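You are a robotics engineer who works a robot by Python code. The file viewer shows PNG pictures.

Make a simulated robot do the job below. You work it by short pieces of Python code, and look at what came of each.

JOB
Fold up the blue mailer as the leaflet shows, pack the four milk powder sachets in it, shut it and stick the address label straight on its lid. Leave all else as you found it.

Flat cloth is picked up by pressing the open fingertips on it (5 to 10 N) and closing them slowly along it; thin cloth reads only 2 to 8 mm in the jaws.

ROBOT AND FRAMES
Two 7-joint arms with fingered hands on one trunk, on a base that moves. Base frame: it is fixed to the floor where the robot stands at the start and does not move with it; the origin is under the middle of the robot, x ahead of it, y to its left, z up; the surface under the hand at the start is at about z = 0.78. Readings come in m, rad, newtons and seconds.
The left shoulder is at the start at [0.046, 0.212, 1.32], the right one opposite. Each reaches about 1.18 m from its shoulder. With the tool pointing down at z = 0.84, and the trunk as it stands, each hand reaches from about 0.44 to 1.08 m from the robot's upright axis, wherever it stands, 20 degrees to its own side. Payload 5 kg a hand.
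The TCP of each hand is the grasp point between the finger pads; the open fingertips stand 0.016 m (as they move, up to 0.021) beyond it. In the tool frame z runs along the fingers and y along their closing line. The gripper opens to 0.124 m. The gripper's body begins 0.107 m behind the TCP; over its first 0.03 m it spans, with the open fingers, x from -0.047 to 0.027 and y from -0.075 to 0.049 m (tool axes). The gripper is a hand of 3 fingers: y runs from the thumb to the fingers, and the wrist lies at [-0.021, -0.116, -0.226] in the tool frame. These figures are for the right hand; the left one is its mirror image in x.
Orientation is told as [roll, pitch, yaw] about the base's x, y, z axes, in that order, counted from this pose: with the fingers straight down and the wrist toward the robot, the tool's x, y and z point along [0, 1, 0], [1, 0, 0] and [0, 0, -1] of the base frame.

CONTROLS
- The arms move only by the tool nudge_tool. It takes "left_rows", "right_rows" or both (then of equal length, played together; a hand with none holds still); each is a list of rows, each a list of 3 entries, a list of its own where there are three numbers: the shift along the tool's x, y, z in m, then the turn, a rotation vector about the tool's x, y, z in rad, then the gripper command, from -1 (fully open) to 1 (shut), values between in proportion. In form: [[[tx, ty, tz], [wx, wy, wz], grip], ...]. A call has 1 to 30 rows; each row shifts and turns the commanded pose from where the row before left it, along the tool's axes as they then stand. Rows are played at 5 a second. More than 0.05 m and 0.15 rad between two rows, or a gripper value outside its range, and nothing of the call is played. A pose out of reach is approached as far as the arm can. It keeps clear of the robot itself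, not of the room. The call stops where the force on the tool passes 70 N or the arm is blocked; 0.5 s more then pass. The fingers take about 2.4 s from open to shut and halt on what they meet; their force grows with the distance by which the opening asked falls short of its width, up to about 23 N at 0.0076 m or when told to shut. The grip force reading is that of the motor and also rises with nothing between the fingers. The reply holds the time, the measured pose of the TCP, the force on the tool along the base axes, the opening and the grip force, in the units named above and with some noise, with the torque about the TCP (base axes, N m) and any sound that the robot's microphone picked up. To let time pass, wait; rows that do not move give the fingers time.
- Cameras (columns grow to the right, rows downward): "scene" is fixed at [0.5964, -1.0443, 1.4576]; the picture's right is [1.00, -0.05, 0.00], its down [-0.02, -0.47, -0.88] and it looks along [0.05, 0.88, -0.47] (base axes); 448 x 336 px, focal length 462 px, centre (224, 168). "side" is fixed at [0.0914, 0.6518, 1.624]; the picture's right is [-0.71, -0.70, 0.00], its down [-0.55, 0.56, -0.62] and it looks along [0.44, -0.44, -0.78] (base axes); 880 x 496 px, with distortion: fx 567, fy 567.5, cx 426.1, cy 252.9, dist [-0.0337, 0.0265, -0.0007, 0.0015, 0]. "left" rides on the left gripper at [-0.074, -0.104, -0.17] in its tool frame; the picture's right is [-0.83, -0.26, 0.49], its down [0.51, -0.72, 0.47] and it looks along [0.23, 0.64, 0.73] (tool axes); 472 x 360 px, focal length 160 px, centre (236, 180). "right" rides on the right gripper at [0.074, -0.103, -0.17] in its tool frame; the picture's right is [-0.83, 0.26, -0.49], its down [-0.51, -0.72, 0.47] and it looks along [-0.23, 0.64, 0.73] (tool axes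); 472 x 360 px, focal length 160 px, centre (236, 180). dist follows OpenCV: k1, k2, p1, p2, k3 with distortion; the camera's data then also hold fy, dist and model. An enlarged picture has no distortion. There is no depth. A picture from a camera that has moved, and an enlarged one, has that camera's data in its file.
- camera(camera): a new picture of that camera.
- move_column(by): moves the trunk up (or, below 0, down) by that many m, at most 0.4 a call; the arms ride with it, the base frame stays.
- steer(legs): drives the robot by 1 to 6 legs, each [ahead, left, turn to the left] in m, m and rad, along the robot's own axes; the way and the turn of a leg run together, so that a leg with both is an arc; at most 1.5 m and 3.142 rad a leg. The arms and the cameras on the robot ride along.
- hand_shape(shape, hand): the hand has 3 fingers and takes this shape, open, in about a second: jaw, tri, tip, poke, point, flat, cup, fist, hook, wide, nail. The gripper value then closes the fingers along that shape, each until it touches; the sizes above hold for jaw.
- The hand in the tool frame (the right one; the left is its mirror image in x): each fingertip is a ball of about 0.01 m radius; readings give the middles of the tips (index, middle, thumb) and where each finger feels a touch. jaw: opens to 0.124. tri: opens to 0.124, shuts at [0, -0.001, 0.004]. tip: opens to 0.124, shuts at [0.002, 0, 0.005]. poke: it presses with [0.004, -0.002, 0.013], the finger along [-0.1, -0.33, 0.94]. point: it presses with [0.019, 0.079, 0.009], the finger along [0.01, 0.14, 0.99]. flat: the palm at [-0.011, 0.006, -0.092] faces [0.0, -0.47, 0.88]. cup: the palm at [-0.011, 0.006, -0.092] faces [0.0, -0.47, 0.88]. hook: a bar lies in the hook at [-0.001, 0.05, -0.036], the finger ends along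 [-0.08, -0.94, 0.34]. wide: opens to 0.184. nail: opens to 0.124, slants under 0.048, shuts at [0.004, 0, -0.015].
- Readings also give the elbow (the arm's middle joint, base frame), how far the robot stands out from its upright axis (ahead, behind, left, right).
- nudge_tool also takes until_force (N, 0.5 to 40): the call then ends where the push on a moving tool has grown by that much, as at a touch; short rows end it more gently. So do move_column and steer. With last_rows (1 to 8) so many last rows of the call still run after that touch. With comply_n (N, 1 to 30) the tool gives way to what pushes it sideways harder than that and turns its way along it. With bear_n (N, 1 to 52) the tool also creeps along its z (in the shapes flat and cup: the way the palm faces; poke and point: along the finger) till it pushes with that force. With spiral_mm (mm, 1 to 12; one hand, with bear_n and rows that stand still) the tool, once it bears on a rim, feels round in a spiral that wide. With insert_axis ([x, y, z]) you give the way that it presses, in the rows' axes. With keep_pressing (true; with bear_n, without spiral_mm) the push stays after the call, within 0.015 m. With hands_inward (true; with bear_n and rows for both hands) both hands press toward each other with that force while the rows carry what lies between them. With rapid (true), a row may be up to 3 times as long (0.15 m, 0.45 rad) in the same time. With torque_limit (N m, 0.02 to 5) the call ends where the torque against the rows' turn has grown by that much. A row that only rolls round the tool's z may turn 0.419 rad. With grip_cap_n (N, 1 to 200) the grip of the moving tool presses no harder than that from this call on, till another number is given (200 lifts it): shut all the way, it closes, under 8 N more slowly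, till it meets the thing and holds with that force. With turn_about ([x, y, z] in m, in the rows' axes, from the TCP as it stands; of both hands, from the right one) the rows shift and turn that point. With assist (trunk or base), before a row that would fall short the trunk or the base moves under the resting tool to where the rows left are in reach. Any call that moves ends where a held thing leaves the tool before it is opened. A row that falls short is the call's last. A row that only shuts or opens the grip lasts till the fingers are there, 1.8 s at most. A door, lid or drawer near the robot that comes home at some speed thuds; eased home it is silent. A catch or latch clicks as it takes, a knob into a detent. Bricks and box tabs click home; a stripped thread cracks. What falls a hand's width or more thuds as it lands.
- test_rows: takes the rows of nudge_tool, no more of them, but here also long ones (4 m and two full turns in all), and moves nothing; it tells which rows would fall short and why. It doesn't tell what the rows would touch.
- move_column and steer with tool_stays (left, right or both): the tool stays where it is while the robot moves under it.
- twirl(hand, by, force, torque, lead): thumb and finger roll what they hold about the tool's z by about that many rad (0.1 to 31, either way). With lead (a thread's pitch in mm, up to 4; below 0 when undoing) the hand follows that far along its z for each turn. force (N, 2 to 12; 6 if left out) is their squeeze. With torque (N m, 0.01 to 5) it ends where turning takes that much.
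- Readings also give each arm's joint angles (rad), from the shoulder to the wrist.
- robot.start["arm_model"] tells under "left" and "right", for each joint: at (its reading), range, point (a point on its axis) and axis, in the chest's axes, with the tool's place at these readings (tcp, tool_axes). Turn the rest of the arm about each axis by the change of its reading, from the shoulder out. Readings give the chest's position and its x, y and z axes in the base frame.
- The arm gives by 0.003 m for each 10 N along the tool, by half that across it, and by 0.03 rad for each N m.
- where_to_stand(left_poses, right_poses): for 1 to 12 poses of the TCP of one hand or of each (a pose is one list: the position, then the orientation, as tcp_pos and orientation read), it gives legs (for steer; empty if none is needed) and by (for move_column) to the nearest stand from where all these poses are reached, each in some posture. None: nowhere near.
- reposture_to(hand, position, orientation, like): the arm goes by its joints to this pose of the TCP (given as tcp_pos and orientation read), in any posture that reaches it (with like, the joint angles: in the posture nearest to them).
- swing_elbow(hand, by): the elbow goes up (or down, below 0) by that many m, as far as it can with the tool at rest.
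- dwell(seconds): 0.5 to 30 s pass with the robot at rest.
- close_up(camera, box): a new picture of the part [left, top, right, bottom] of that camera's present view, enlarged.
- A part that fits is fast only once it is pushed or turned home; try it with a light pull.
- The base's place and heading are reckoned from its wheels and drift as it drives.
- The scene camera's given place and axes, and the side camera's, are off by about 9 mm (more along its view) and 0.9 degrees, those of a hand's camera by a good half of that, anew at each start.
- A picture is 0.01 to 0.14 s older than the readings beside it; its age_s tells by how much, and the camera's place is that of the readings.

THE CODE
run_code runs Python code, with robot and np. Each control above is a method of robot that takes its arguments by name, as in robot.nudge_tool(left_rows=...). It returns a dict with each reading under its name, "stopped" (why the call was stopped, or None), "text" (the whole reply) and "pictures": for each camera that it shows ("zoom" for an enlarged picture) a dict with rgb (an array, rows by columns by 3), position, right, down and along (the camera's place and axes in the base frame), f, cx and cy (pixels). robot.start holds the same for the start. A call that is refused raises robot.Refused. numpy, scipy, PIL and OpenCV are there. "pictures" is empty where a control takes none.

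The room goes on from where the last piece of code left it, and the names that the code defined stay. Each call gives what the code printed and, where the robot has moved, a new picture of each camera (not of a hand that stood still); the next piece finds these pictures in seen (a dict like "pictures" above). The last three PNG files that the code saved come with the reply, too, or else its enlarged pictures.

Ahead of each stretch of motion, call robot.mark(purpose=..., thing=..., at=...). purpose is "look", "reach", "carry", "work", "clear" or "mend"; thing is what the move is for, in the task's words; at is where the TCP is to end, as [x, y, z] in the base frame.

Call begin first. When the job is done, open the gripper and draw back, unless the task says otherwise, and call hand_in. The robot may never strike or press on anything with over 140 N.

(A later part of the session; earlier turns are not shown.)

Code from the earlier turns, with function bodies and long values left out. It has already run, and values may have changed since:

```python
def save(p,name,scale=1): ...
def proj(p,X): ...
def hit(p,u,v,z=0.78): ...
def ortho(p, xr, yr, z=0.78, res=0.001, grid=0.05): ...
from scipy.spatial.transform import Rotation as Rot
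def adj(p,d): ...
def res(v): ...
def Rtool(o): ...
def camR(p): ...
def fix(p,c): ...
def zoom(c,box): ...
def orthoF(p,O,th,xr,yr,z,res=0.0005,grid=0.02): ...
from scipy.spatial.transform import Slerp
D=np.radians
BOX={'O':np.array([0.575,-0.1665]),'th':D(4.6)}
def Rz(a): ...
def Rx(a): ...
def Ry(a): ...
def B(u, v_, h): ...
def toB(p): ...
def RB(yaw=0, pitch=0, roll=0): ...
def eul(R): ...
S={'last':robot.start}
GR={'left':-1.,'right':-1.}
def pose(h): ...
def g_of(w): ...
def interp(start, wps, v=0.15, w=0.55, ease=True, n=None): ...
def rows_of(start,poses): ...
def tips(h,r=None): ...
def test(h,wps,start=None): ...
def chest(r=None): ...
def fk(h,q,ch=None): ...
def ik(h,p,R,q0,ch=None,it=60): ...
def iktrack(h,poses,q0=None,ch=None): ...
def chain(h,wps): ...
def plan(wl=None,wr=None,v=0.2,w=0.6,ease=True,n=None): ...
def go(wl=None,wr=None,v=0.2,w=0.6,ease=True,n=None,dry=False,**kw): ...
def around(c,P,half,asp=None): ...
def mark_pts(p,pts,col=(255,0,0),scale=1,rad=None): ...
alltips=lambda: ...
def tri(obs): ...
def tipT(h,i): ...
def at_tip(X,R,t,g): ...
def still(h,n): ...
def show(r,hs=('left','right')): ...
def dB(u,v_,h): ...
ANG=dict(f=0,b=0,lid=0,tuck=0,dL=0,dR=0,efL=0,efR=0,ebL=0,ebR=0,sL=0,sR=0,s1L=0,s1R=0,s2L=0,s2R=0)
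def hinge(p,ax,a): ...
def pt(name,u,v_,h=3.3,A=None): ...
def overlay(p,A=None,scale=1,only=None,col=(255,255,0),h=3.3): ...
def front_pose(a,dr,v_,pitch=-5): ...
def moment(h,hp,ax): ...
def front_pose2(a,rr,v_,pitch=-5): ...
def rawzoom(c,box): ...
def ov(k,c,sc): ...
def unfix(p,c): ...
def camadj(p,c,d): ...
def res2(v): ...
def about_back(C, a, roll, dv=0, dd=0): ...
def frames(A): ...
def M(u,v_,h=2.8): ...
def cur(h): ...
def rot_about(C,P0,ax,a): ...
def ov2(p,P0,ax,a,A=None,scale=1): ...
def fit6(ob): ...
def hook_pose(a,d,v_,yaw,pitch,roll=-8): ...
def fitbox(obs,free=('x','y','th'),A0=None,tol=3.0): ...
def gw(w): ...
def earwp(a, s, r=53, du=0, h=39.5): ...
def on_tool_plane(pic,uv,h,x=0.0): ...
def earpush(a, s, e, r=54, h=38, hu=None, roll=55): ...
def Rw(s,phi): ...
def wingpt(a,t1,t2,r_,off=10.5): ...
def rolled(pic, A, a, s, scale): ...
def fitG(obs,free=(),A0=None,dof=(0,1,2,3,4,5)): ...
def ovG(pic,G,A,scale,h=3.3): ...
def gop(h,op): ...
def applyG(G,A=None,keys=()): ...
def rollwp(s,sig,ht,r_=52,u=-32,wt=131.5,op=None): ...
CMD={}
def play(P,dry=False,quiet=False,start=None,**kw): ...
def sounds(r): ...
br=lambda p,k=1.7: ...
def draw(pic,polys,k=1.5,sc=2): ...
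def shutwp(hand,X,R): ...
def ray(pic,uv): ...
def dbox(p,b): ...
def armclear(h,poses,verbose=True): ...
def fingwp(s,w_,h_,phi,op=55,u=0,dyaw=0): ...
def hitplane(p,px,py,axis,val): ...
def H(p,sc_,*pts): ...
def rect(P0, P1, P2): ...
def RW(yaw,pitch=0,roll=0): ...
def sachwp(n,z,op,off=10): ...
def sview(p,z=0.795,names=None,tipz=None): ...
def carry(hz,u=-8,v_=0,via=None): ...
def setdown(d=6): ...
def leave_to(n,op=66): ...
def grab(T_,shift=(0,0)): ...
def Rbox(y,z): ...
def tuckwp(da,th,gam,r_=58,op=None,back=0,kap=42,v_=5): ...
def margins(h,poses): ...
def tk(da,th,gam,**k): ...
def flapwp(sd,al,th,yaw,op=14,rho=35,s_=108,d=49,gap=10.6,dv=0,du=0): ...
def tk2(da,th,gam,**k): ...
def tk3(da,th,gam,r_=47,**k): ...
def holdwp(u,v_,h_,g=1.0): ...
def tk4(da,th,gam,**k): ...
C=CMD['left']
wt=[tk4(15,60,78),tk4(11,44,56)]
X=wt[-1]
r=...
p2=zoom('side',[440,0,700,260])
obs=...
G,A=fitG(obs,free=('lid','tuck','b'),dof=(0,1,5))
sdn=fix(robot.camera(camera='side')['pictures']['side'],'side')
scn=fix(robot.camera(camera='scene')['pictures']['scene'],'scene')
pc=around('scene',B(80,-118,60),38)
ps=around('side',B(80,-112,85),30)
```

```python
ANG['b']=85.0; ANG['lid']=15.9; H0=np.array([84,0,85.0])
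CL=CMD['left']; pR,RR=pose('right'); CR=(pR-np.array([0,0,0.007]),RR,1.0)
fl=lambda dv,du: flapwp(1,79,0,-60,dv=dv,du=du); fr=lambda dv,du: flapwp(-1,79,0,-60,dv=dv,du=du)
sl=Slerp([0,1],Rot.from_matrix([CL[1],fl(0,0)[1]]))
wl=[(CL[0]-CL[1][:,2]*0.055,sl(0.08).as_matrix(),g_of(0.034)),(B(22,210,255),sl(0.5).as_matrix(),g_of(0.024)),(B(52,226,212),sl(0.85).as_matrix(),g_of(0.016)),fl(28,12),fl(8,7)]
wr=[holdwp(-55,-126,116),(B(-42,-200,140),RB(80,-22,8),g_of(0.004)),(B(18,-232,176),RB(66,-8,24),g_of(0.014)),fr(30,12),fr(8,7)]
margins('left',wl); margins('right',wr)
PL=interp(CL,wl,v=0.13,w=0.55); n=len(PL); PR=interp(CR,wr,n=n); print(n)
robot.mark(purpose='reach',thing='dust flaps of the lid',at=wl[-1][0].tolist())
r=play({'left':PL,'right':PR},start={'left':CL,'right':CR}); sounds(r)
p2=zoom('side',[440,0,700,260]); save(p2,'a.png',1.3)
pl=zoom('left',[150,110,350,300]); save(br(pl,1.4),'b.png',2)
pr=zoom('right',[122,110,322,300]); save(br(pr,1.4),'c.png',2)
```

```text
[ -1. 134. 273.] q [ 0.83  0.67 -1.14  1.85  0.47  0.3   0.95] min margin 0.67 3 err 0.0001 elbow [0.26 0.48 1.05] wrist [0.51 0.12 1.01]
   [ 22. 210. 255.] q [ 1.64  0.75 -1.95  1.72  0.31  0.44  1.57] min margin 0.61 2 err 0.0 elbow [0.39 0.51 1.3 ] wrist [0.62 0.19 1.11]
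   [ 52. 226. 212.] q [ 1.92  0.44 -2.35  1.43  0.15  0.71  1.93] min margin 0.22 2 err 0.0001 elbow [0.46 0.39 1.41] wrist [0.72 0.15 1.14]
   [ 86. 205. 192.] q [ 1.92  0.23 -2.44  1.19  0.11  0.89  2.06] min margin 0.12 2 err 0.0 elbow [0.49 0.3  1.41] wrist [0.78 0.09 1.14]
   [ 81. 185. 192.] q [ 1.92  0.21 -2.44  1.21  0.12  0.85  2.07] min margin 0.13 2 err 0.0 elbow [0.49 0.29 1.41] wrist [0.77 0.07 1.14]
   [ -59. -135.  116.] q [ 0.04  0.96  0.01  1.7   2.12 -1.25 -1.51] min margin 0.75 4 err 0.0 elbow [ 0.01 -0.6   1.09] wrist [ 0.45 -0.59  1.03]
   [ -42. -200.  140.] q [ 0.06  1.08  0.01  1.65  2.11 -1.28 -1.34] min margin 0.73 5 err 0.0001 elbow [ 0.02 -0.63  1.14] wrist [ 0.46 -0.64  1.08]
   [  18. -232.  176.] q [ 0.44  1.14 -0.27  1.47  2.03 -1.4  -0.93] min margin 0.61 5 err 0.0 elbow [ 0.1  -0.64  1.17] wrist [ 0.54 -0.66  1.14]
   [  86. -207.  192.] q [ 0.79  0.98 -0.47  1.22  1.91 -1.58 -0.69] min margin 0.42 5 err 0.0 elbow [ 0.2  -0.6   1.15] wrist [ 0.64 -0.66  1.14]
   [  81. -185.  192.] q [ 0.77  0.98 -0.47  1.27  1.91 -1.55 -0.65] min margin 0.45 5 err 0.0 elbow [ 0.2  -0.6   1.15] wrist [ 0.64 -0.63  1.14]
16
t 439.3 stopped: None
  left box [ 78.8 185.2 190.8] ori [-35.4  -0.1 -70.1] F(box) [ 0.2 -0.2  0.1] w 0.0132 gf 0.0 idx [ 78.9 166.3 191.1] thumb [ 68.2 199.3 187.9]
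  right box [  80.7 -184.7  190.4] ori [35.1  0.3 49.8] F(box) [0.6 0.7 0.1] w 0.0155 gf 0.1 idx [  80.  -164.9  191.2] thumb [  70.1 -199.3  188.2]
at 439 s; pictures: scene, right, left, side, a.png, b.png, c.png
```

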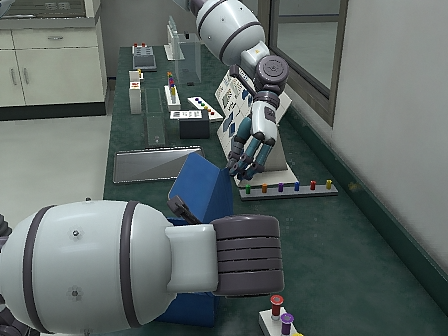

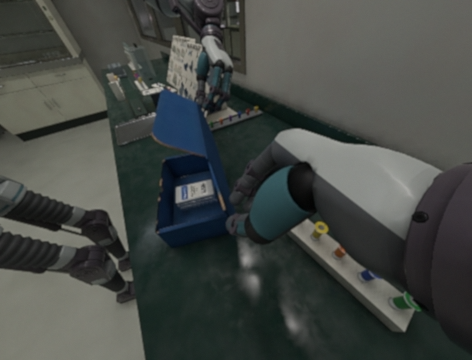

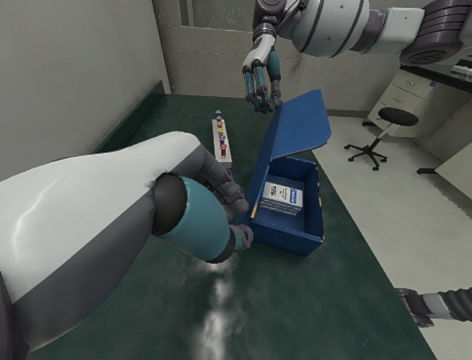

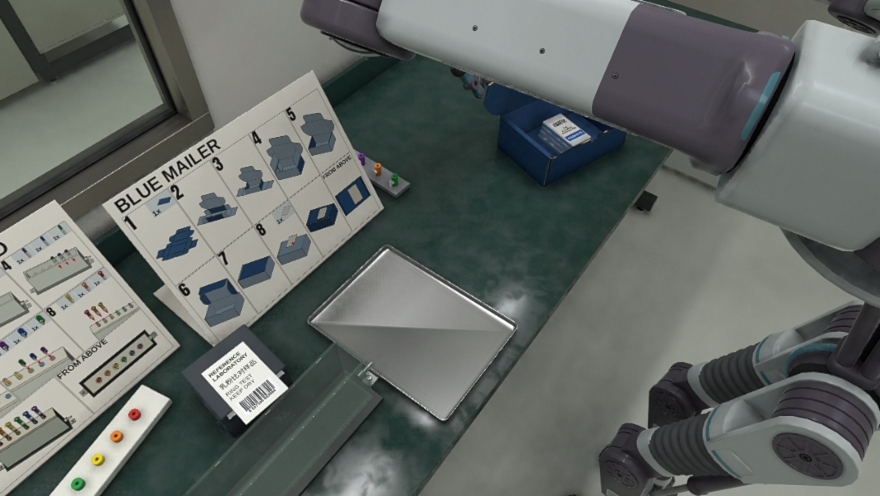

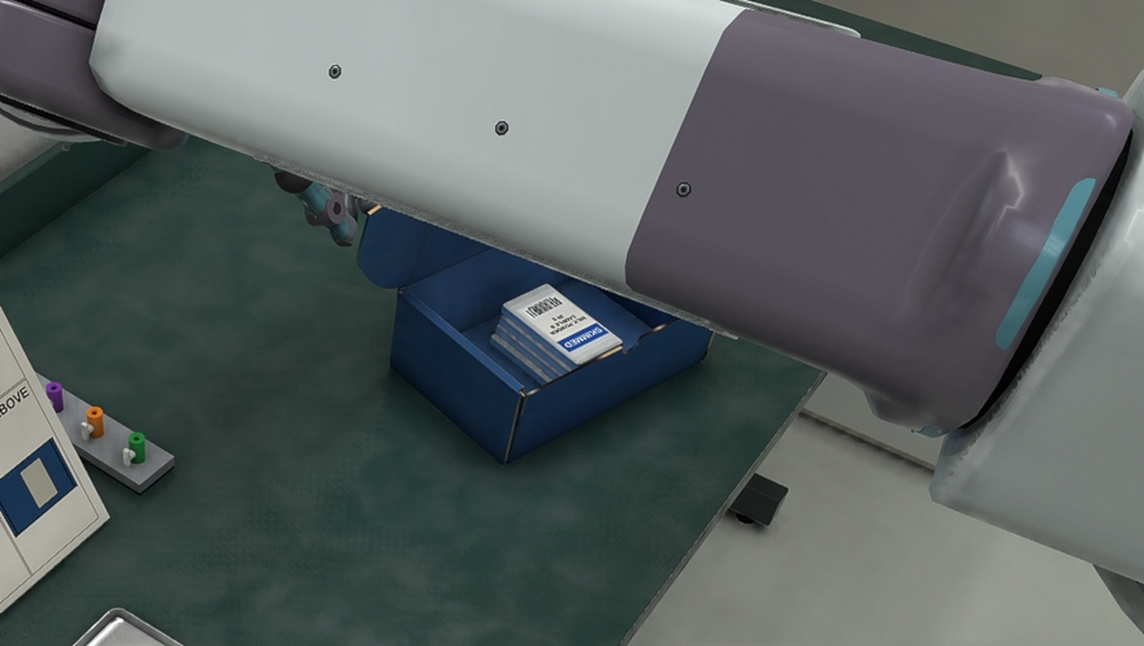

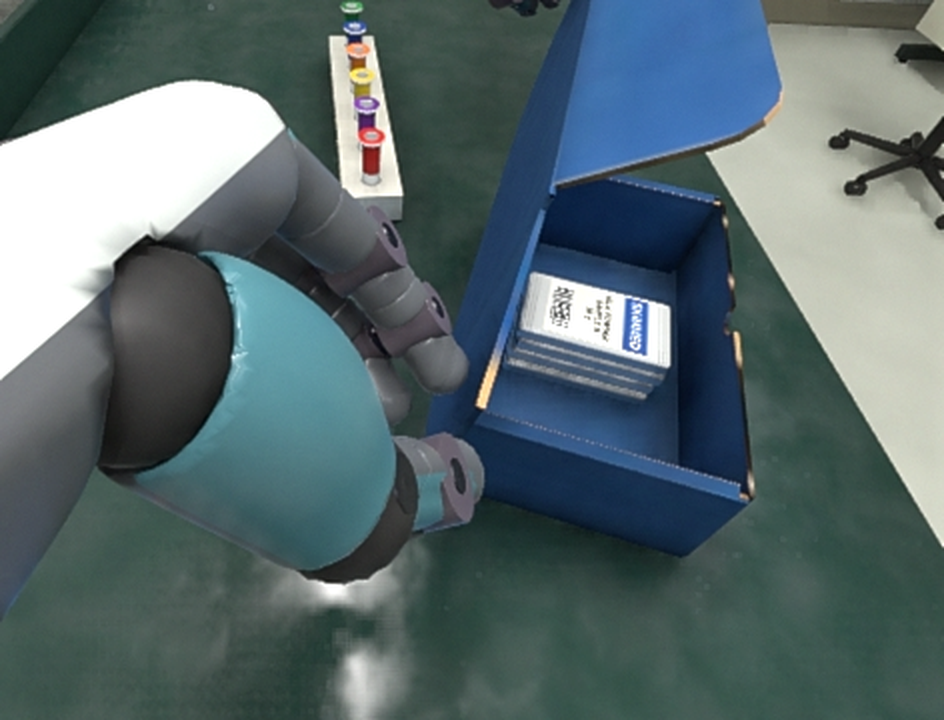

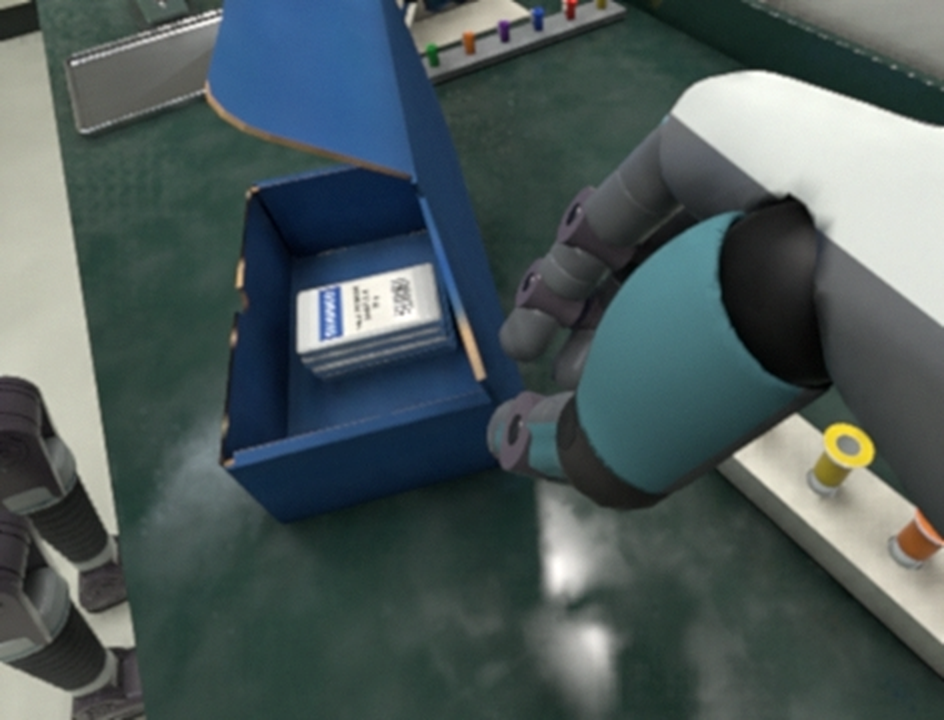

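```python
X,e=tri([(pl,(482/2,406/2)),(p2,(369/1.3,213/1.3))]); print('L corner',toB(X).round(1),e, hitplane(pl,241,203,2,200))
print('R corner',hitplane(pr,481/2,379/2,2,200))
obs=[(pl,2,'dL',M(274,181,1.15),(482,406)),(pr,2,'dR',M(274,-181,1.15),(481,379)),(p2,1.3,'dL',M(274,181,1.15),(369,213)),(pl,2,'lid',M(305,107,0),(553,189)),(pr,2,'lid',M(305,-107,0),(414,180)),
(pl,2,'f',M(-156,117),(751,498)),(pl,2,'f',M(-156,-117),(719,203)),(pr,2,'f',M(-156,-117),(222,461)),(pr,2,'f',M(-156,117),(249,191)),(pl,2,'floor',M(-77,121,0),(683,557)),(pr,2,'floor',M(-77,-121,0),(283,523)),(p2,1.3,'floor',M(-77,121,0),(506,464)),(p2,1.3,'floor',M(77,121,0),(391,369))]
G,A=fitG(obs,free=('lid','dL','dR'),dof=(0,1,2,5))
T=frames(A)
for nm,X in [('dL',M(266,181,1.15)),('dR',M(266,-181,1.15))]: print(nm,(G@T[nm]@np.r_[X,1])[:3].round(1))
print(r['left_joint angles'],r['left_elbow'])
def pathA(sd): return [flapwp(sd,79,0,-60,dv=4,du=0),flapwp(sd,69,4,-55,dv=2.5),flapwp(sd,72,14,-42),flapwp(sd,77,30,-24),flapwp(sd,80,55,0),flapwp(sd,82,75,2,op=20),flapwp(sd,82,96,0,op=24),flapwp(sd,60,96,0,op=24),flapwp(sd,38,96,0,op=24)]
margins('left',pathA(1)); margins('right',pathA(-1))
print(robot.test_rows(left_rows=rows_of(cur('left'),pathA(1)),right_rows=rows_of(cur('right'),pathA(-1)))['text'].split('\n')[:3])
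```

```text
L corner [ 64.  180.7 197. ] [0.08023369011089944, 0.08023369011102803] [ 64.1 182.6 200. ]
R corner [  62.8 -182.8  200. ]
pose [ 1.4  0.2 -0.1  0.   0.  -0.3] {'lid': 16.6, 'dL': -0.5, 'dR': -1.4} rms 1.16 max 2.9 11
dL [ 65.1 181.8 190.6]
dR [  64.5 -182.   190.8]
[1.84, 0.297, -2.243, 1.232, -0.152, 0.845, 2.232] [0.484, 0.3249, 1.3755]
   [ 74. 181. 192.] q [ 1.85  0.3  -2.25  1.25 -0.16  0.83  2.23] min margin 0.32 2 err 0.0001 elbow [0.49 0.32 1.38] wrist [0.76 0.07 1.14]
   [ 51. 180. 187.] q [ 1.87  0.35 -2.27  1.39 -0.15  0.68  2.28] min margin 0.3 2 err 0.0 elbow [0.48 0.35 1.39] wrist [0.73 0.08 1.14]
   [ 44. 178. 186.] q [ 1.91  0.42 -2.3   1.56 -0.11  0.42  2.38] min margin 0.26 2 err 0.0 elbow [0.47 0.38 1.4 ] wrist [0.68 0.1  1.14]
   [ 34. 173. 185.] q [ 1.96  0.46 -2.35  1.76 -0.04  0.04  2.51] min margin 0.21 2 err 0.0 elbow [0.46 0.4  1.42] wrist [0.61 0.1  1.14]
   [ 16. 156. 184.] q [ 1.98  0.44 -2.36  1.99  0.11 -0.51  2.66] min margin 0.2 2 err 0.0 elbow [0.46 0.39 1.43] wrist [0.51 0.06 1.14]
   [  5. 141. 184.] q [ 1.97  0.42 -2.35  2.02  0.13 -0.59  2.68] min margin 0.21 2 err 0.0 elbow [0.46 0.38 1.43] wrist [0.5  0.05 1.14]
   [ -2. 125. 183.] q [ 1.96  0.39 -2.34  2.02  0.13 -0.58  2.68] min margin 0.22 2 err 0.0 elbow [0.47 0.37 1.43] wrist [0.49 0.04 1.14]
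   [-34. 125. 152.] q [ 1.89  0.41 -2.34  2.06  0.05 -0.65  2.68] min margin 0.22 2 err 0.0 elbow [0.47 0.38 1.39] wrist [0.46 0.04 1.1 ]
   [-53. 125. 111.] q [ 1.79  0.42 -2.34  2.04 -0.03 -0.69  2.69] min margin 0.22 2 err 0.0 elbow [0.47 0.38 1.35] wrist [0.44 0.05 1.06]
   [  74. -181.  192.] q [ 0.73  0.97 -0.41  1.31  1.88 -1.56 -0.63] min margin 0.45 5 err 0.0 elbow [ 0.19 -0.6   1.14] wrist [ 0.63 -0.63  1.14]
   [  51. -180.  187.] q [ 0.6   1.04 -0.35  1.43  1.92 -1.44 -0.55] min margin 0.56 5 err 0.0 elbow [ 0.15 -0.62  1.14] wrist [ 0.6  -0.63  1.14]
   [  44. -178.  186.] q [ 0.43  1.12 -0.27  1.57  1.93 -1.2  -0.39] min margin 0.8 5 err 0.0001 elbow [ 0.1  -0.64  1.16] wrist [ 0.55 -0.62  1.14]
   [  34. -173.  185.] q [ 0.15  1.25 -0.15  1.76  1.89 -0.83 -0.1 ] min margin 0.75 3 err 0.0 elbow [ 0.05 -0.67  1.21] wrist [ 0.48 -0.6   1.14]
   [  16. -156.  184.] q [-0.19  1.62 -0.18  2.03  1.12 -0.19  1.11] min margin 0.49 3 err 0.0001 elbow [ 0.06 -0.69  1.36] wrist [ 0.4  -0.53  1.14]
   [   5. -141.  184.] q [-0.03  1.6  -0.34  2.08  0.82 -0.24  1.43] min margin 0.43 3 err 0.0 elbow [ 0.05 -0.69  1.36] wrist [ 0.39 -0.51  1.14]
   [  -2. -125.  183.] q [-0.05  1.56 -0.3   2.1   0.9  -0.28  1.3 ] min margin 0.41 3 err 0.0001 elbow [ 0.05 -0.69  1.34] wrist [ 0.39 -0.5   1.14]
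   [ -34. -125.  152.] q [-0.07  1.6  -0.39  2.13  0.45 -0.22  1.73] min margin 0.39 3 err 0.0002 elbow [ 0.05 -0.69  1.35] wrist [ 0.36 -0.49  1.1 ]
   [ -53. -125.  111.] q [-0.08  1.53 -0.44  2.1   0.28 -0.21  1.82] min margin 0.41 3 err 0.0002 elbow [ 0.04 -0.69  1.32] wrist [ 0.34 -0.49  1.06]
['every row is in reach', 'left fingertips at the last pose, as now bent (base frame): [[0.544, -0.133, 0.892], [0.547, -0.113, 0.878], [0.511, -0.119, 0.888]]', 'right fingertips at the last pose, as now bent (base frame): [[0.502, -0.358, 0.892], [0.498, -0.378, 0.879], [0.466, -0.36, 0.889]]']
at 439 s; pictures: scene, side
```

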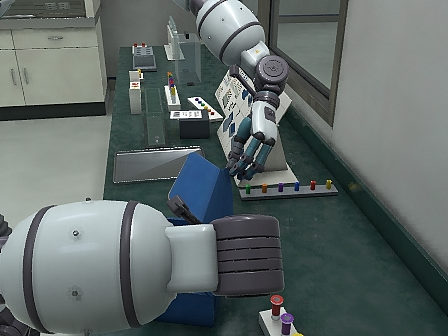

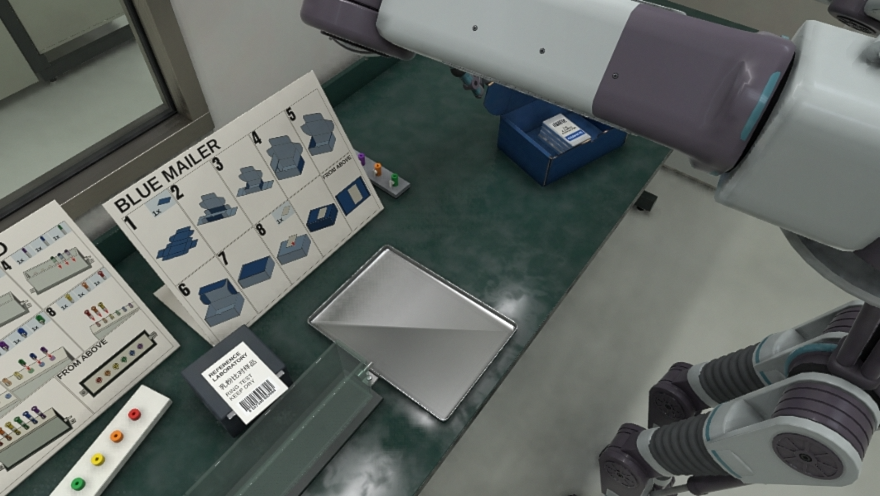

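```python
H0=np.array([85.2,0,85.0])
def thumbwp(sd,al,th,yaw,c,op=14,rho=35,s_=105):
    l=np.array([-np.cos(D(al)),0,np.sin(D(al))]); m=np.array([-np.sin(D(al)),0,-np.cos(D(al))]); vv=np.array([0,sd,0.])
    X=H0+s_*l+109.5*vv+(72.5+11.4-c)*(np.cos(D(th))*vv+np.sin(D(th))*m)
    R=RB(sd*yaw,0,-sd*rho); t=np.array(S['last'][('left' if sd>0 else 'right')+'_fingertips'][2])
    return (B(*X)-R@t,R,GR['left' if sd>0 else 'right'])
def both(wf,**k):
    st={h:CMD[h] or cur(h) for h in('left','right')}
    n=k.pop('n',None); v=k.pop('v',0.05); hold=k.pop('hold',0)
    W={'left':wf(1),'right':wf(-1)}
    n=n or max(len(interp(st[h],W[h],v,0.45)) for h in W)
    P={h:interp(st[h],W[h],n=n) for h in W}
    for h in P: P[h]+= [P[h][-1]]*hold
    return play(P,start=st,**k)
CMD['left']=None; CMD['right']=None
print(S['last']['left_fingertips'],S['last']['right_fingertips'])
robot.mark(purpose='work',thing='dust flaps of the lid',at=thumbwp(1,79,0,-55,2)[0].tolist())
r=both(lambda sd:[thumbwp(sd,78.8,0,-55,2)],n=4,hold=2)
```

```text
[[-0.0079, 0.0164, 0.0053], [0.0161, 0.0166, 0.0046], [0.0, -0.0175, 0.0035]] [[0.009, 0.0169, 0.0052], [-0.0148, 0.0176, 0.0045], [0.0003, -0.0179, 0.003]]
t 440.7 stopped: None
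  left box [ 76.8 178.3 190. ] ori [-35.5   0.  -65.8] F(box) [-0.3 -0.5 -0.6] w 0.0132 gf 0.0 idx [ 78.3 159.4 190.3] thumb [ 65.2 191.6 187.1]
  right box [  77.2 -178.6  192. ] ori [35.1  0.1 44.4] F(box) [-0.5 -0.9  0.5] w 0.0162 gf 0.1 idx [  78.4 -158.8  192.9] thumb [  65.3 -192.1  189.7]
    touch [None, None, [64.3, -183.4, 189.3]]
   {'left_mean force': [0.17, 0.23, 0.08], 'right_mean force': [0.29, -0.23, 0.06]}
at 441 s; pictures: scene, right, left, side
```

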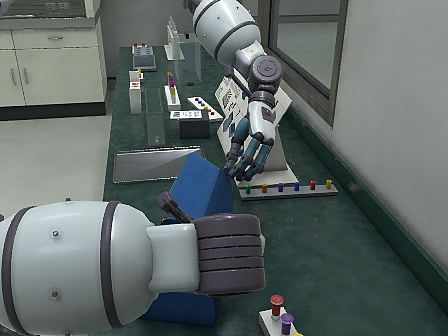

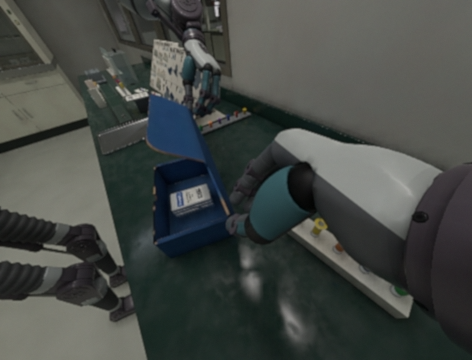

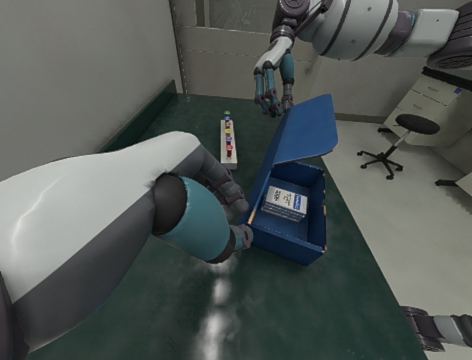

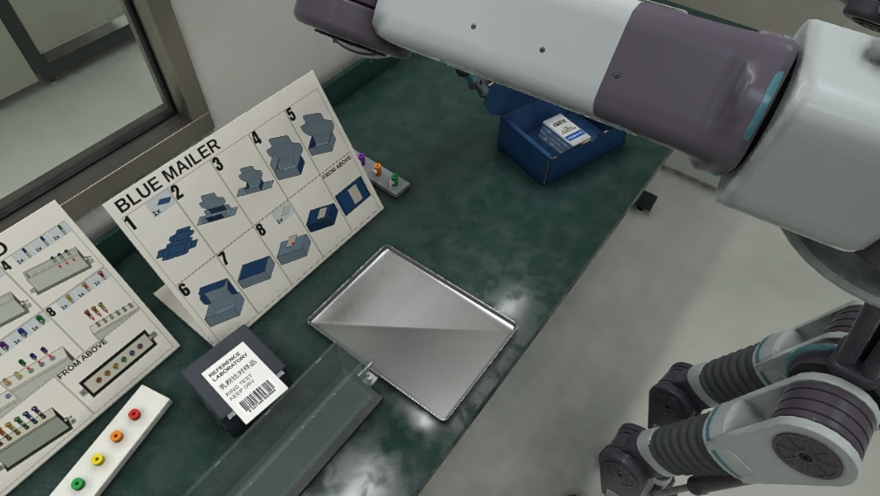

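```python
r=both(lambda sd:[thumbwp(sd,78.3,0,-55,5)],n=2,hold=2)
pl=zoom('left',[205,175,295,265]); save(br(pl,1.4),'b.png',1.5)
pr=zoom('right',[177,175,267,265]); save(br(pr,1.4),'c.png',1.5)
```

```text
t 441.9 stopped: None
  left box [ 75.2 176.1 191.4] ori [-35.4   0.  -66.1] F(box) [-0.3  3.   0.3] w 0.0157 gf 0.0 idx [ 76.6 157.2 191.7] thumb [ 62.1 191.4 187.2]
    touch [None, None, [62.5, 182.9, 187.0]]
  right box [  75.6 -175.8  190.9] ori [35.1  0.1 44.5] F(box) [ 0.4 -3.  -0.1] w 0.016 gf 0.1 idx [  76.8 -156.   191.8] thumb [  63.7 -189.4  188.6]
    touch [None, None, [62.4, -181.4, 188.6]]
   {'left_mean force': [0.16, 1.68, -0.58], 'right_mean force': [-0.5, -2.45, 0.5]}
at 442 s; pictures: scene, side, b.png, c.png
```

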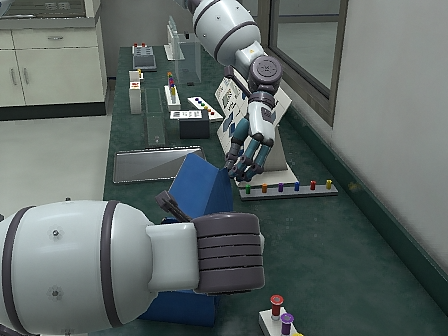

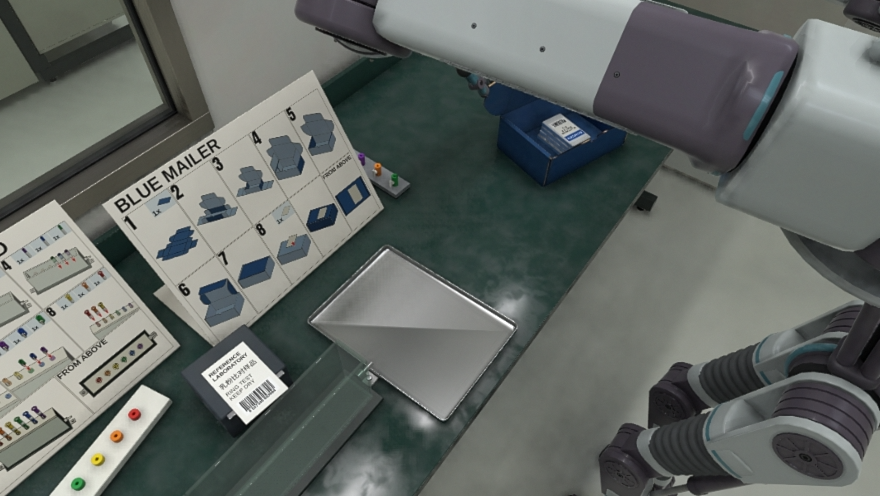

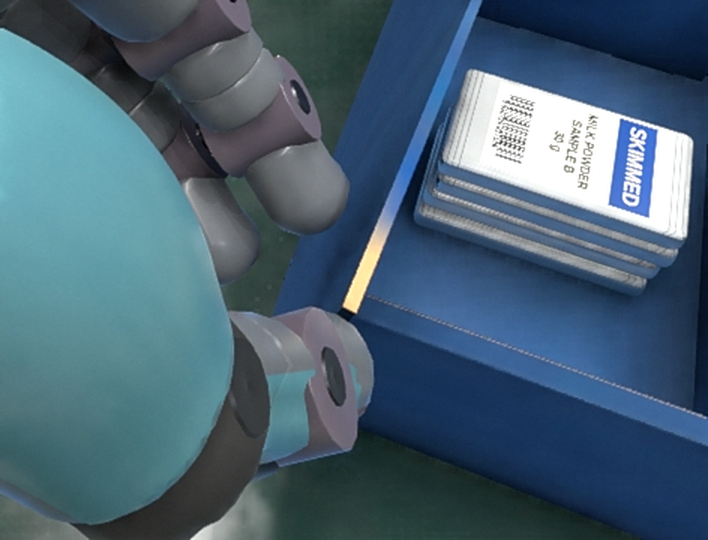

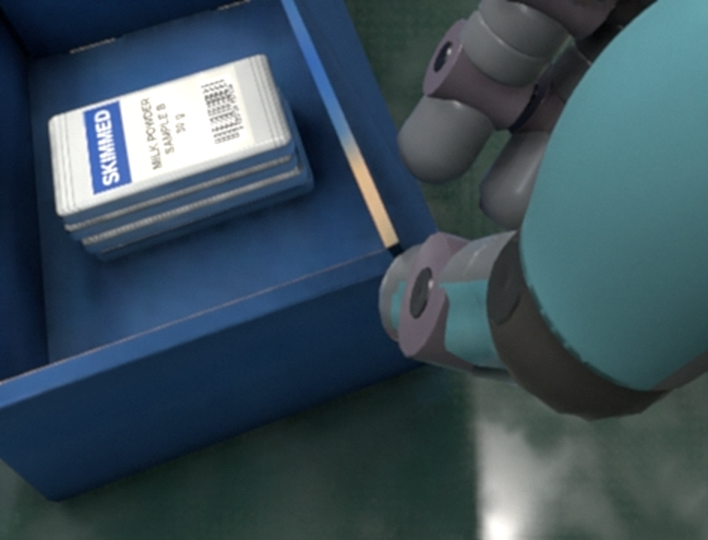

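```python
TT={1:np.array([0,-0.0175,0.0035]),-1:np.array([0.0003,-0.0179,0.003])}
def thumbwp(sd,al,th,yaw,c,op=14,rho=35,s_=105):
    l=np.array([-np.cos(D(al)),0,np.sin(D(al))]); m=np.array([-np.sin(D(al)),0,-np.cos(D(al))]); vv=np.array([0,sd,0.])
    X=H0+s_*l+109.5*vv+(72.5+11.4-c)*(np.cos(D(th))*vv+np.sin(D(th))*m)
    R=RB(sd*yaw,0,-sd*rho)
    return (B(*X)-R@TT[sd],R,GR['left' if sd>0 else 'right'])
robot.mark(purpose='work',thing='dust flaps of the lid',at=thumbwp(1,62,9,-46,6)[0].tolist())
r=both(lambda sd:[thumbwp(sd,70,3,-52,5.6),thumbwp(sd,62,9,-46,6)],n=7,hold=2)
pl=zoom('left',[150,110,350,300]); save(br(pl,1.4),'b.png',2)
pr=zoom('right',[122,110,322,300]); save(br(pr,1.4),'c.png',2)
```

```text
t 444.2 stopped: None
  left box [ 39.  176.5 177.2] ori [-35.2  -0.1 -57. ] F(box) [-0.8  3.7  1.2] w 0.0124 gf 0.1 idx [ 43.6 157.1 177. ] thumb [ 24.6 188.4 174.5]
    touch [[36.7, 149.8, 170.9], None, [25.9, 179.8, 175.1]]
  right box [  38.5 -175.6  175.9] ori [35.  -0.1 35.4] F(box) [-0.1 -2.6  0.5] w 0.0127 gf 0.0 idx [  42.3 -157.   176.6] thumb [  24.3 -187.8  171.7]
    touch [None, None, [24.5, -179.7, 172.3]]
   {'left_mean force': [1.42, 5.53, 1.56], 'right_mean force': [-1.44, -4.76, 1.24]}
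at 444 s; pictures: scene, right, left, side, b.png, c.png
```

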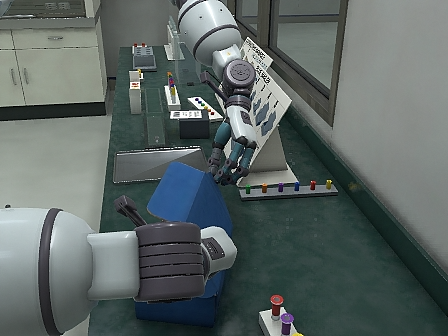

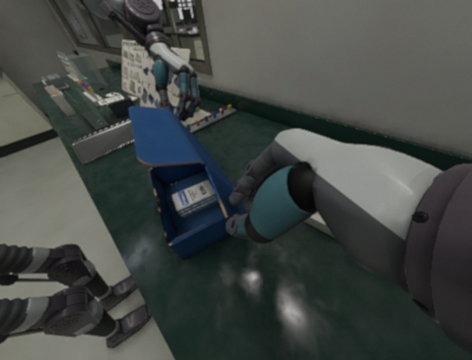

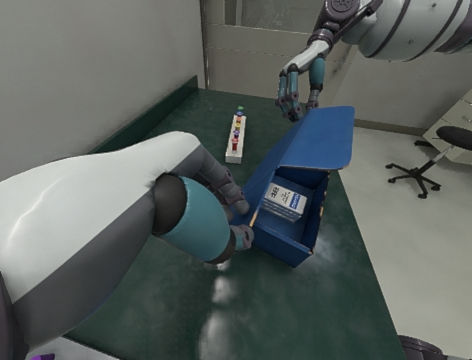

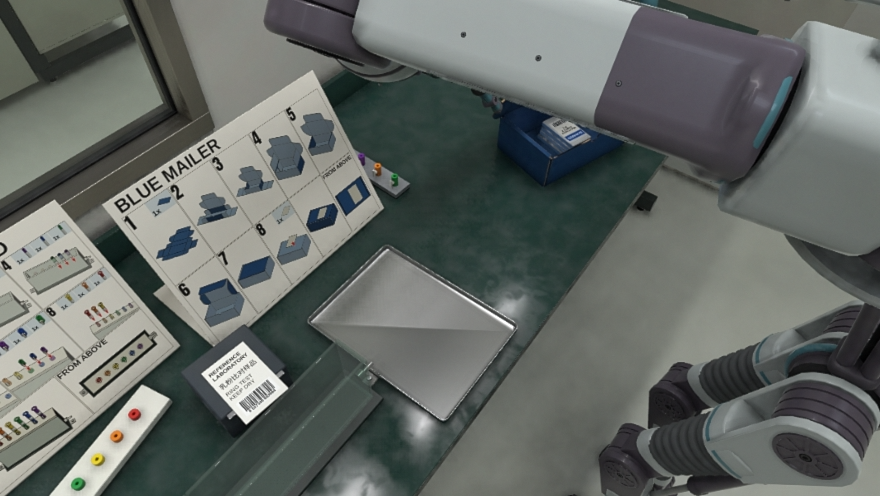

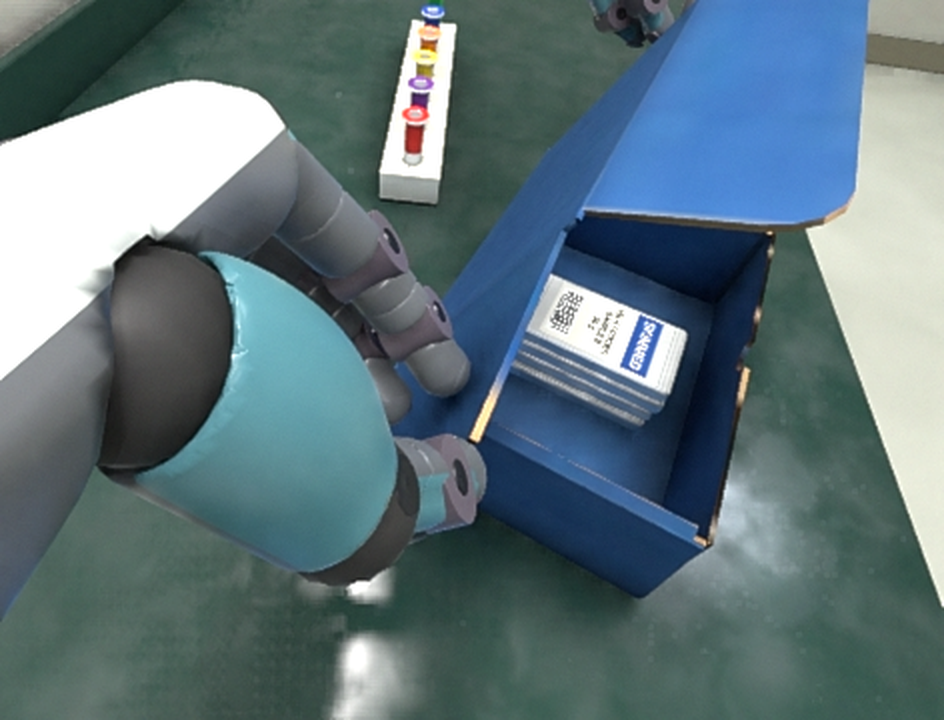

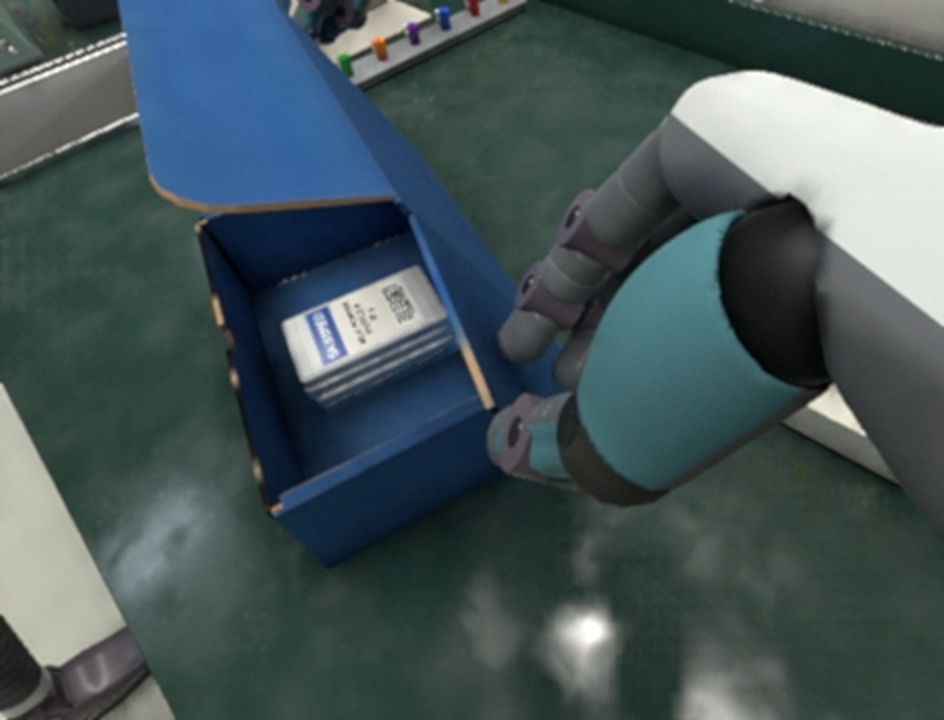

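```python
obs=[(pl,2,'dL',M(274,181,1.15),(475,440)),(pr,2,'dR',M(274,-181,1.15),(491,408)),(pl,2,'lid',M(305,107,0),(580,216)),(pr,2,'lid',M(305,-107,0),(396,201)),(pl,2,'dL',M(299,109,1.15),(566,229)),(pr,2,'dR',M(299,-109,1.15),(411,216)),
(pl,2,'f',M(-156,117),(709,545)),(pl,2,'f',M(-156,-117),(771,232)),(pr,2,'f',M(-156,-117),(268,512)),(pr,2,'f',M(-156,117),(197,228)),(pl,2,'floor',M(-77,121,0),(641,597)),(pr,2,'floor',M(-77,-121,0),(329,568))]
G,A=fitG(obs,free=('lid','dL','dR'),dof=(0,1,2,5))
T=frames(A)
for nm,X in [('dL',M(262,181,1.15)),('dR',M(262,-181,1.15))]: print(nm,(G@T[nm]@np.r_[X,1])[:3].round(1))
save(ovG(pl,G,A,2),'a.png')
```

```text
pose [-0.7 -0.2 -1.5  0.   0.   0.1] {'lid': 29.6, 'dL': 11.4, 'dR': 13.7} rms 0.98 max 2.7 11
dL [ 26.1 180.5 171.8]
dR [  24.4 -180.2  170.7]
at 444 s; pictures: a.png
```

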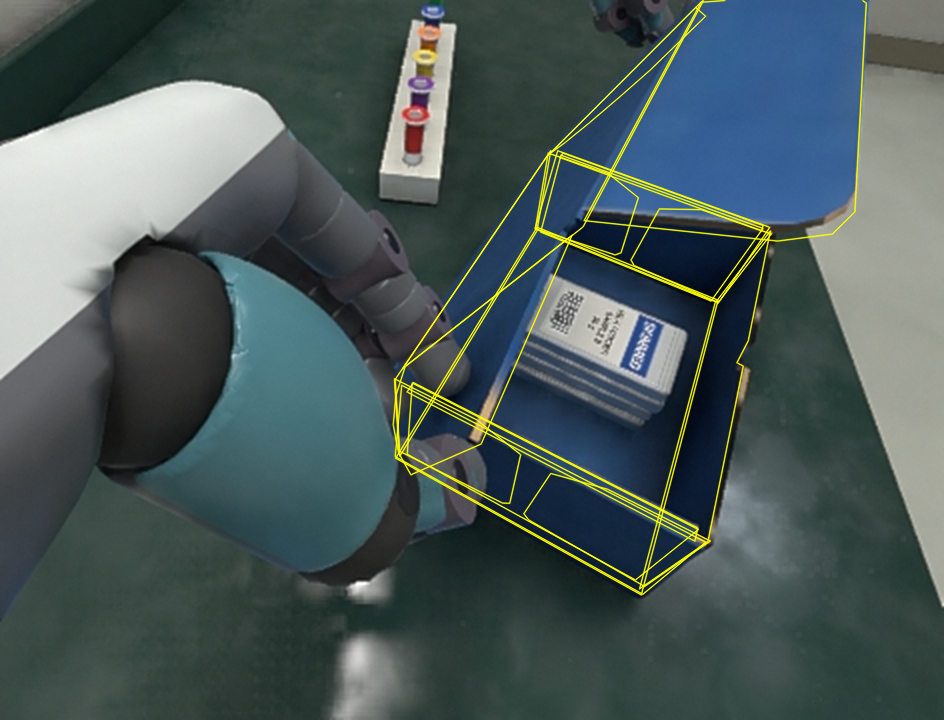

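```python
def fw(sd,al,th,yaw,op=24,gap=8.3,**k): return flapwp(sd,al,th,yaw,op=op,gap=gap,s_=106,d=49,**k)
wf=lambda sd:[thumbwp(sd,68,24,-30,5),thumbwp(sd,75,40,-14,4),thumbwp(sd,80,55,0,3.5),fw(sd,82,75,3,op=19),fw(sd,82,96,0)]
for x in wf(1): print(toB(x[0]).round(1),x[2])
robot.mark(purpose='work',thing='dust flaps of the lid',at=wf(1)[-1][0].tolist())
r=both(wf,v=0.045,hold=1); sounds(r)
pl=zoom('left',[150,90,380,310]); save(br(pl,1.4),'b.png',2)
pr=zoom('right',[92,90,322,310]); save(br(pr,1.4),'c.png',2)
pc=zoom('scene',[100,120,280,335]); save(pc,'a.png',2)
```

```text
[ 32.3 174.6 173.2] 0.7741935483870968
[ 25.9 168.4 176. ] 0.7741935483870968
[ 19.6 157.6 179.8] 0.7741935483870968
[  6.5 138.9 182.2] 0.6935483870967742
[  0.1 122.3 181.5] 0.6129032258064516
t 448.4 stopped: None
  left box [  1.9 123.2 182.1] ori [-34.9   0.5 -10.7] F(box) [ 0.6 -0.1 -0.2] w 0.0256 gf 0.1 idx [ 24.4 113.6 182.4] thumb [-21.5 122.3 179.9]
    touch [None, [15.7, 131.3, 166.0], None]
  right box [   0.4 -122.2  181.9] ori [ 35.    0.1 -10.8] F(box) [0.7 0.1 0.5] w 0.0252 gf 0.1 idx [  21.8 -112.1  182.7] thumb [ -22.8 -120.9  180.4]
    touch [[14.9, -109.6, 179.4], None, None]
at 448 s; pictures: scene, right, left, side, b.png, c.png, a.png
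```

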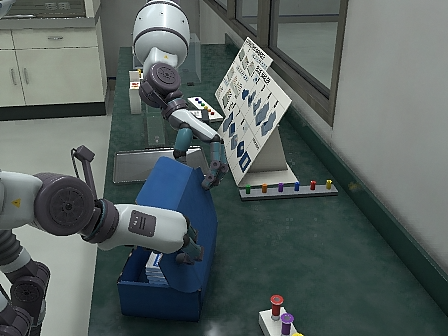

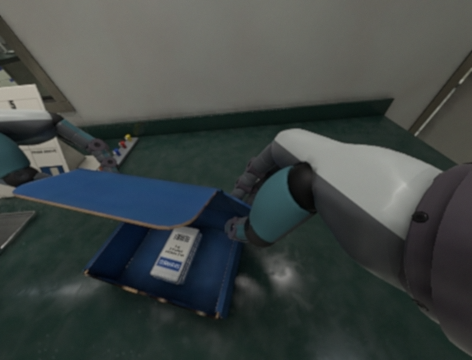

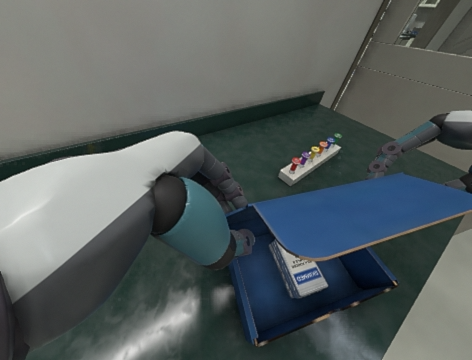

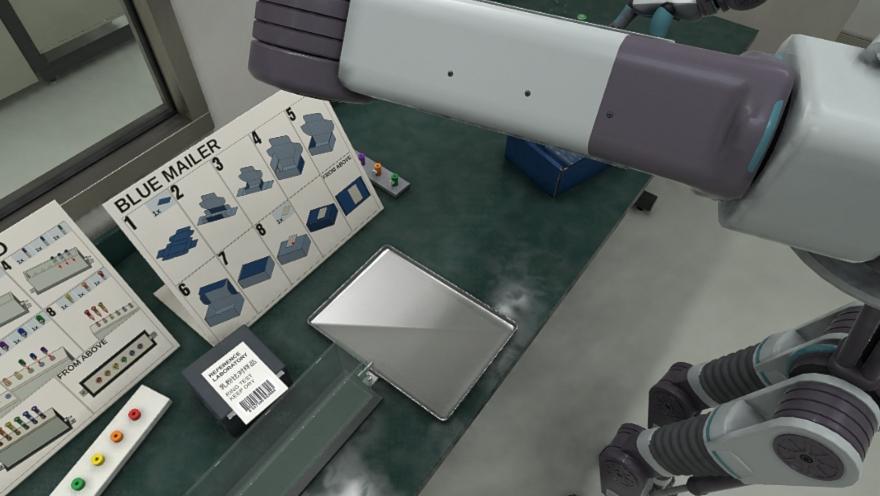

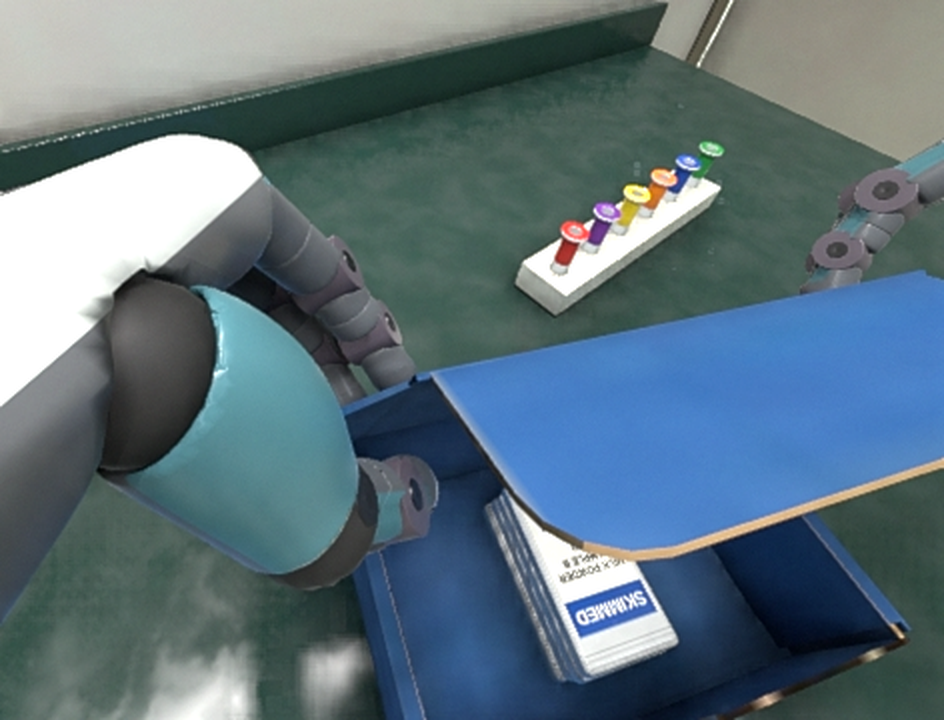

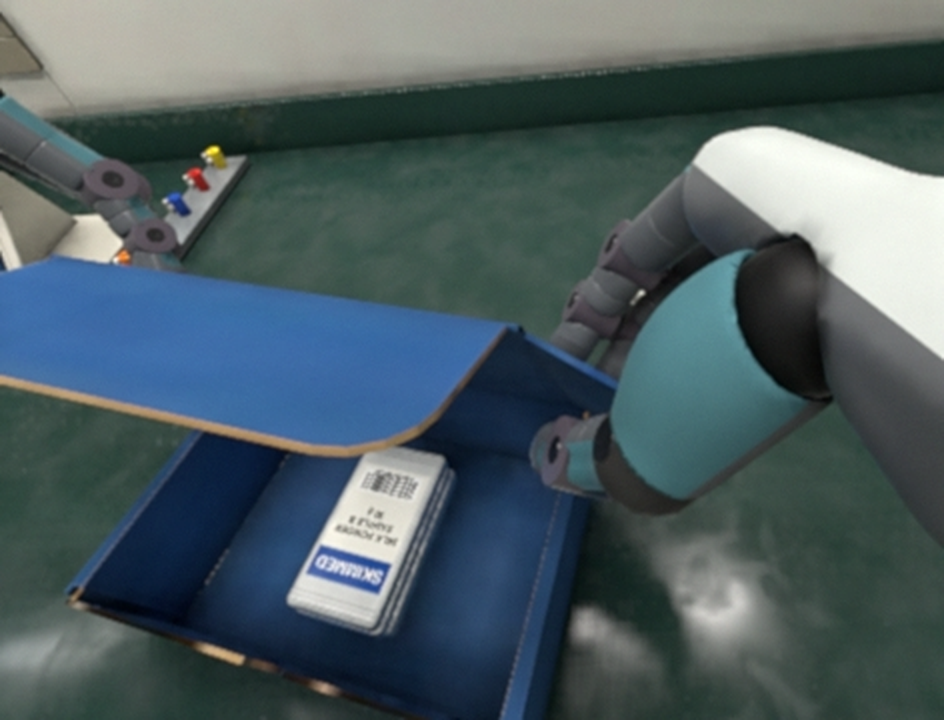

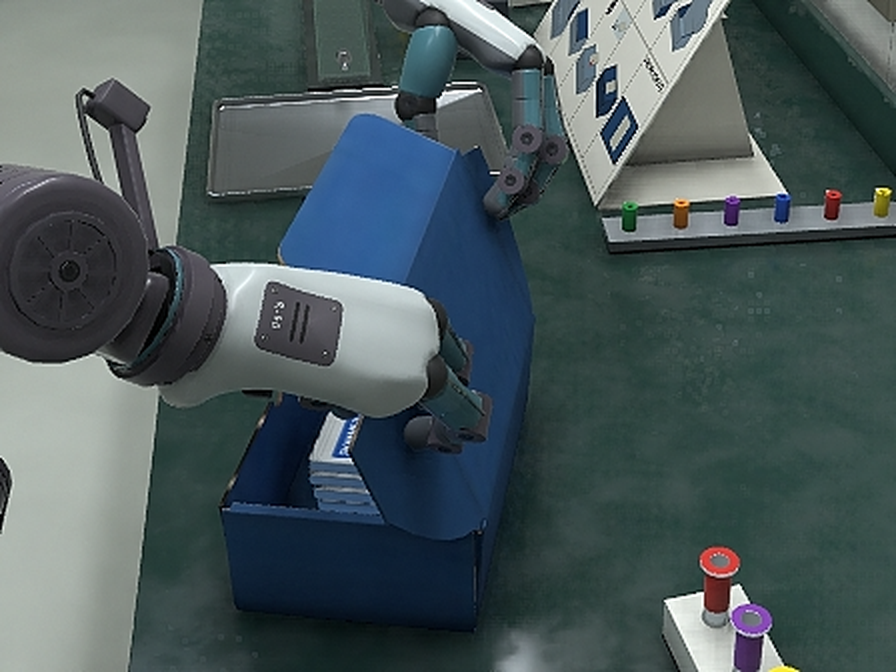

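```python
p2=zoom('side',[470,110,650,215])
obs=[(pc,2,'lid',M(305,107,0),(457,151)),(pc,2,'dL',M(274,181),(480,148)),(pc,2,'dR',M(274,-181),(353,455)),(pc,2,'dR',M(223,-181),(387,522)),(pc,2,'floor',M(77,-121,0),(475,631)),(pc,2,'floor',M(-77,-121,0),(237,610)),(pc,2,'f',M(-156,-117),(222,508)),(pc,2,'tuck',M(380,-87,0),(280,252)),
(pl,2,'lid',M(305,107,0),(431,373)),(pl,2,'f',M(-156,-117),(903,629)),(pr,2,'lid',M(305,-107,0),(510,325)),(pr,2,'f',M(-156,117),(72,598)),(pr,2,'lid',M(305,107,0),(52,258)),(pl,2,'lid',M(305,-107,0),(921,271))]
G,A=fitG(obs,free=('lid','dL','dR','tuck'),dof=(0,1,5))
save(ovG(pc,G,A,2),'a.png'); save(ovG(pl,G,A,2),'b.png'); save(ovG(pr,G,A,2),'c.png')
```

```text
pose [-32.9   7.1   0.    0.    0.    1.2] {'lid': 27.2, 'dL': 4.3, 'dR': 13.9, 'tuck': 45.7} rms 1.38 max 3.8 7
at 448 s; pictures: a.png, b.png, c.png
```

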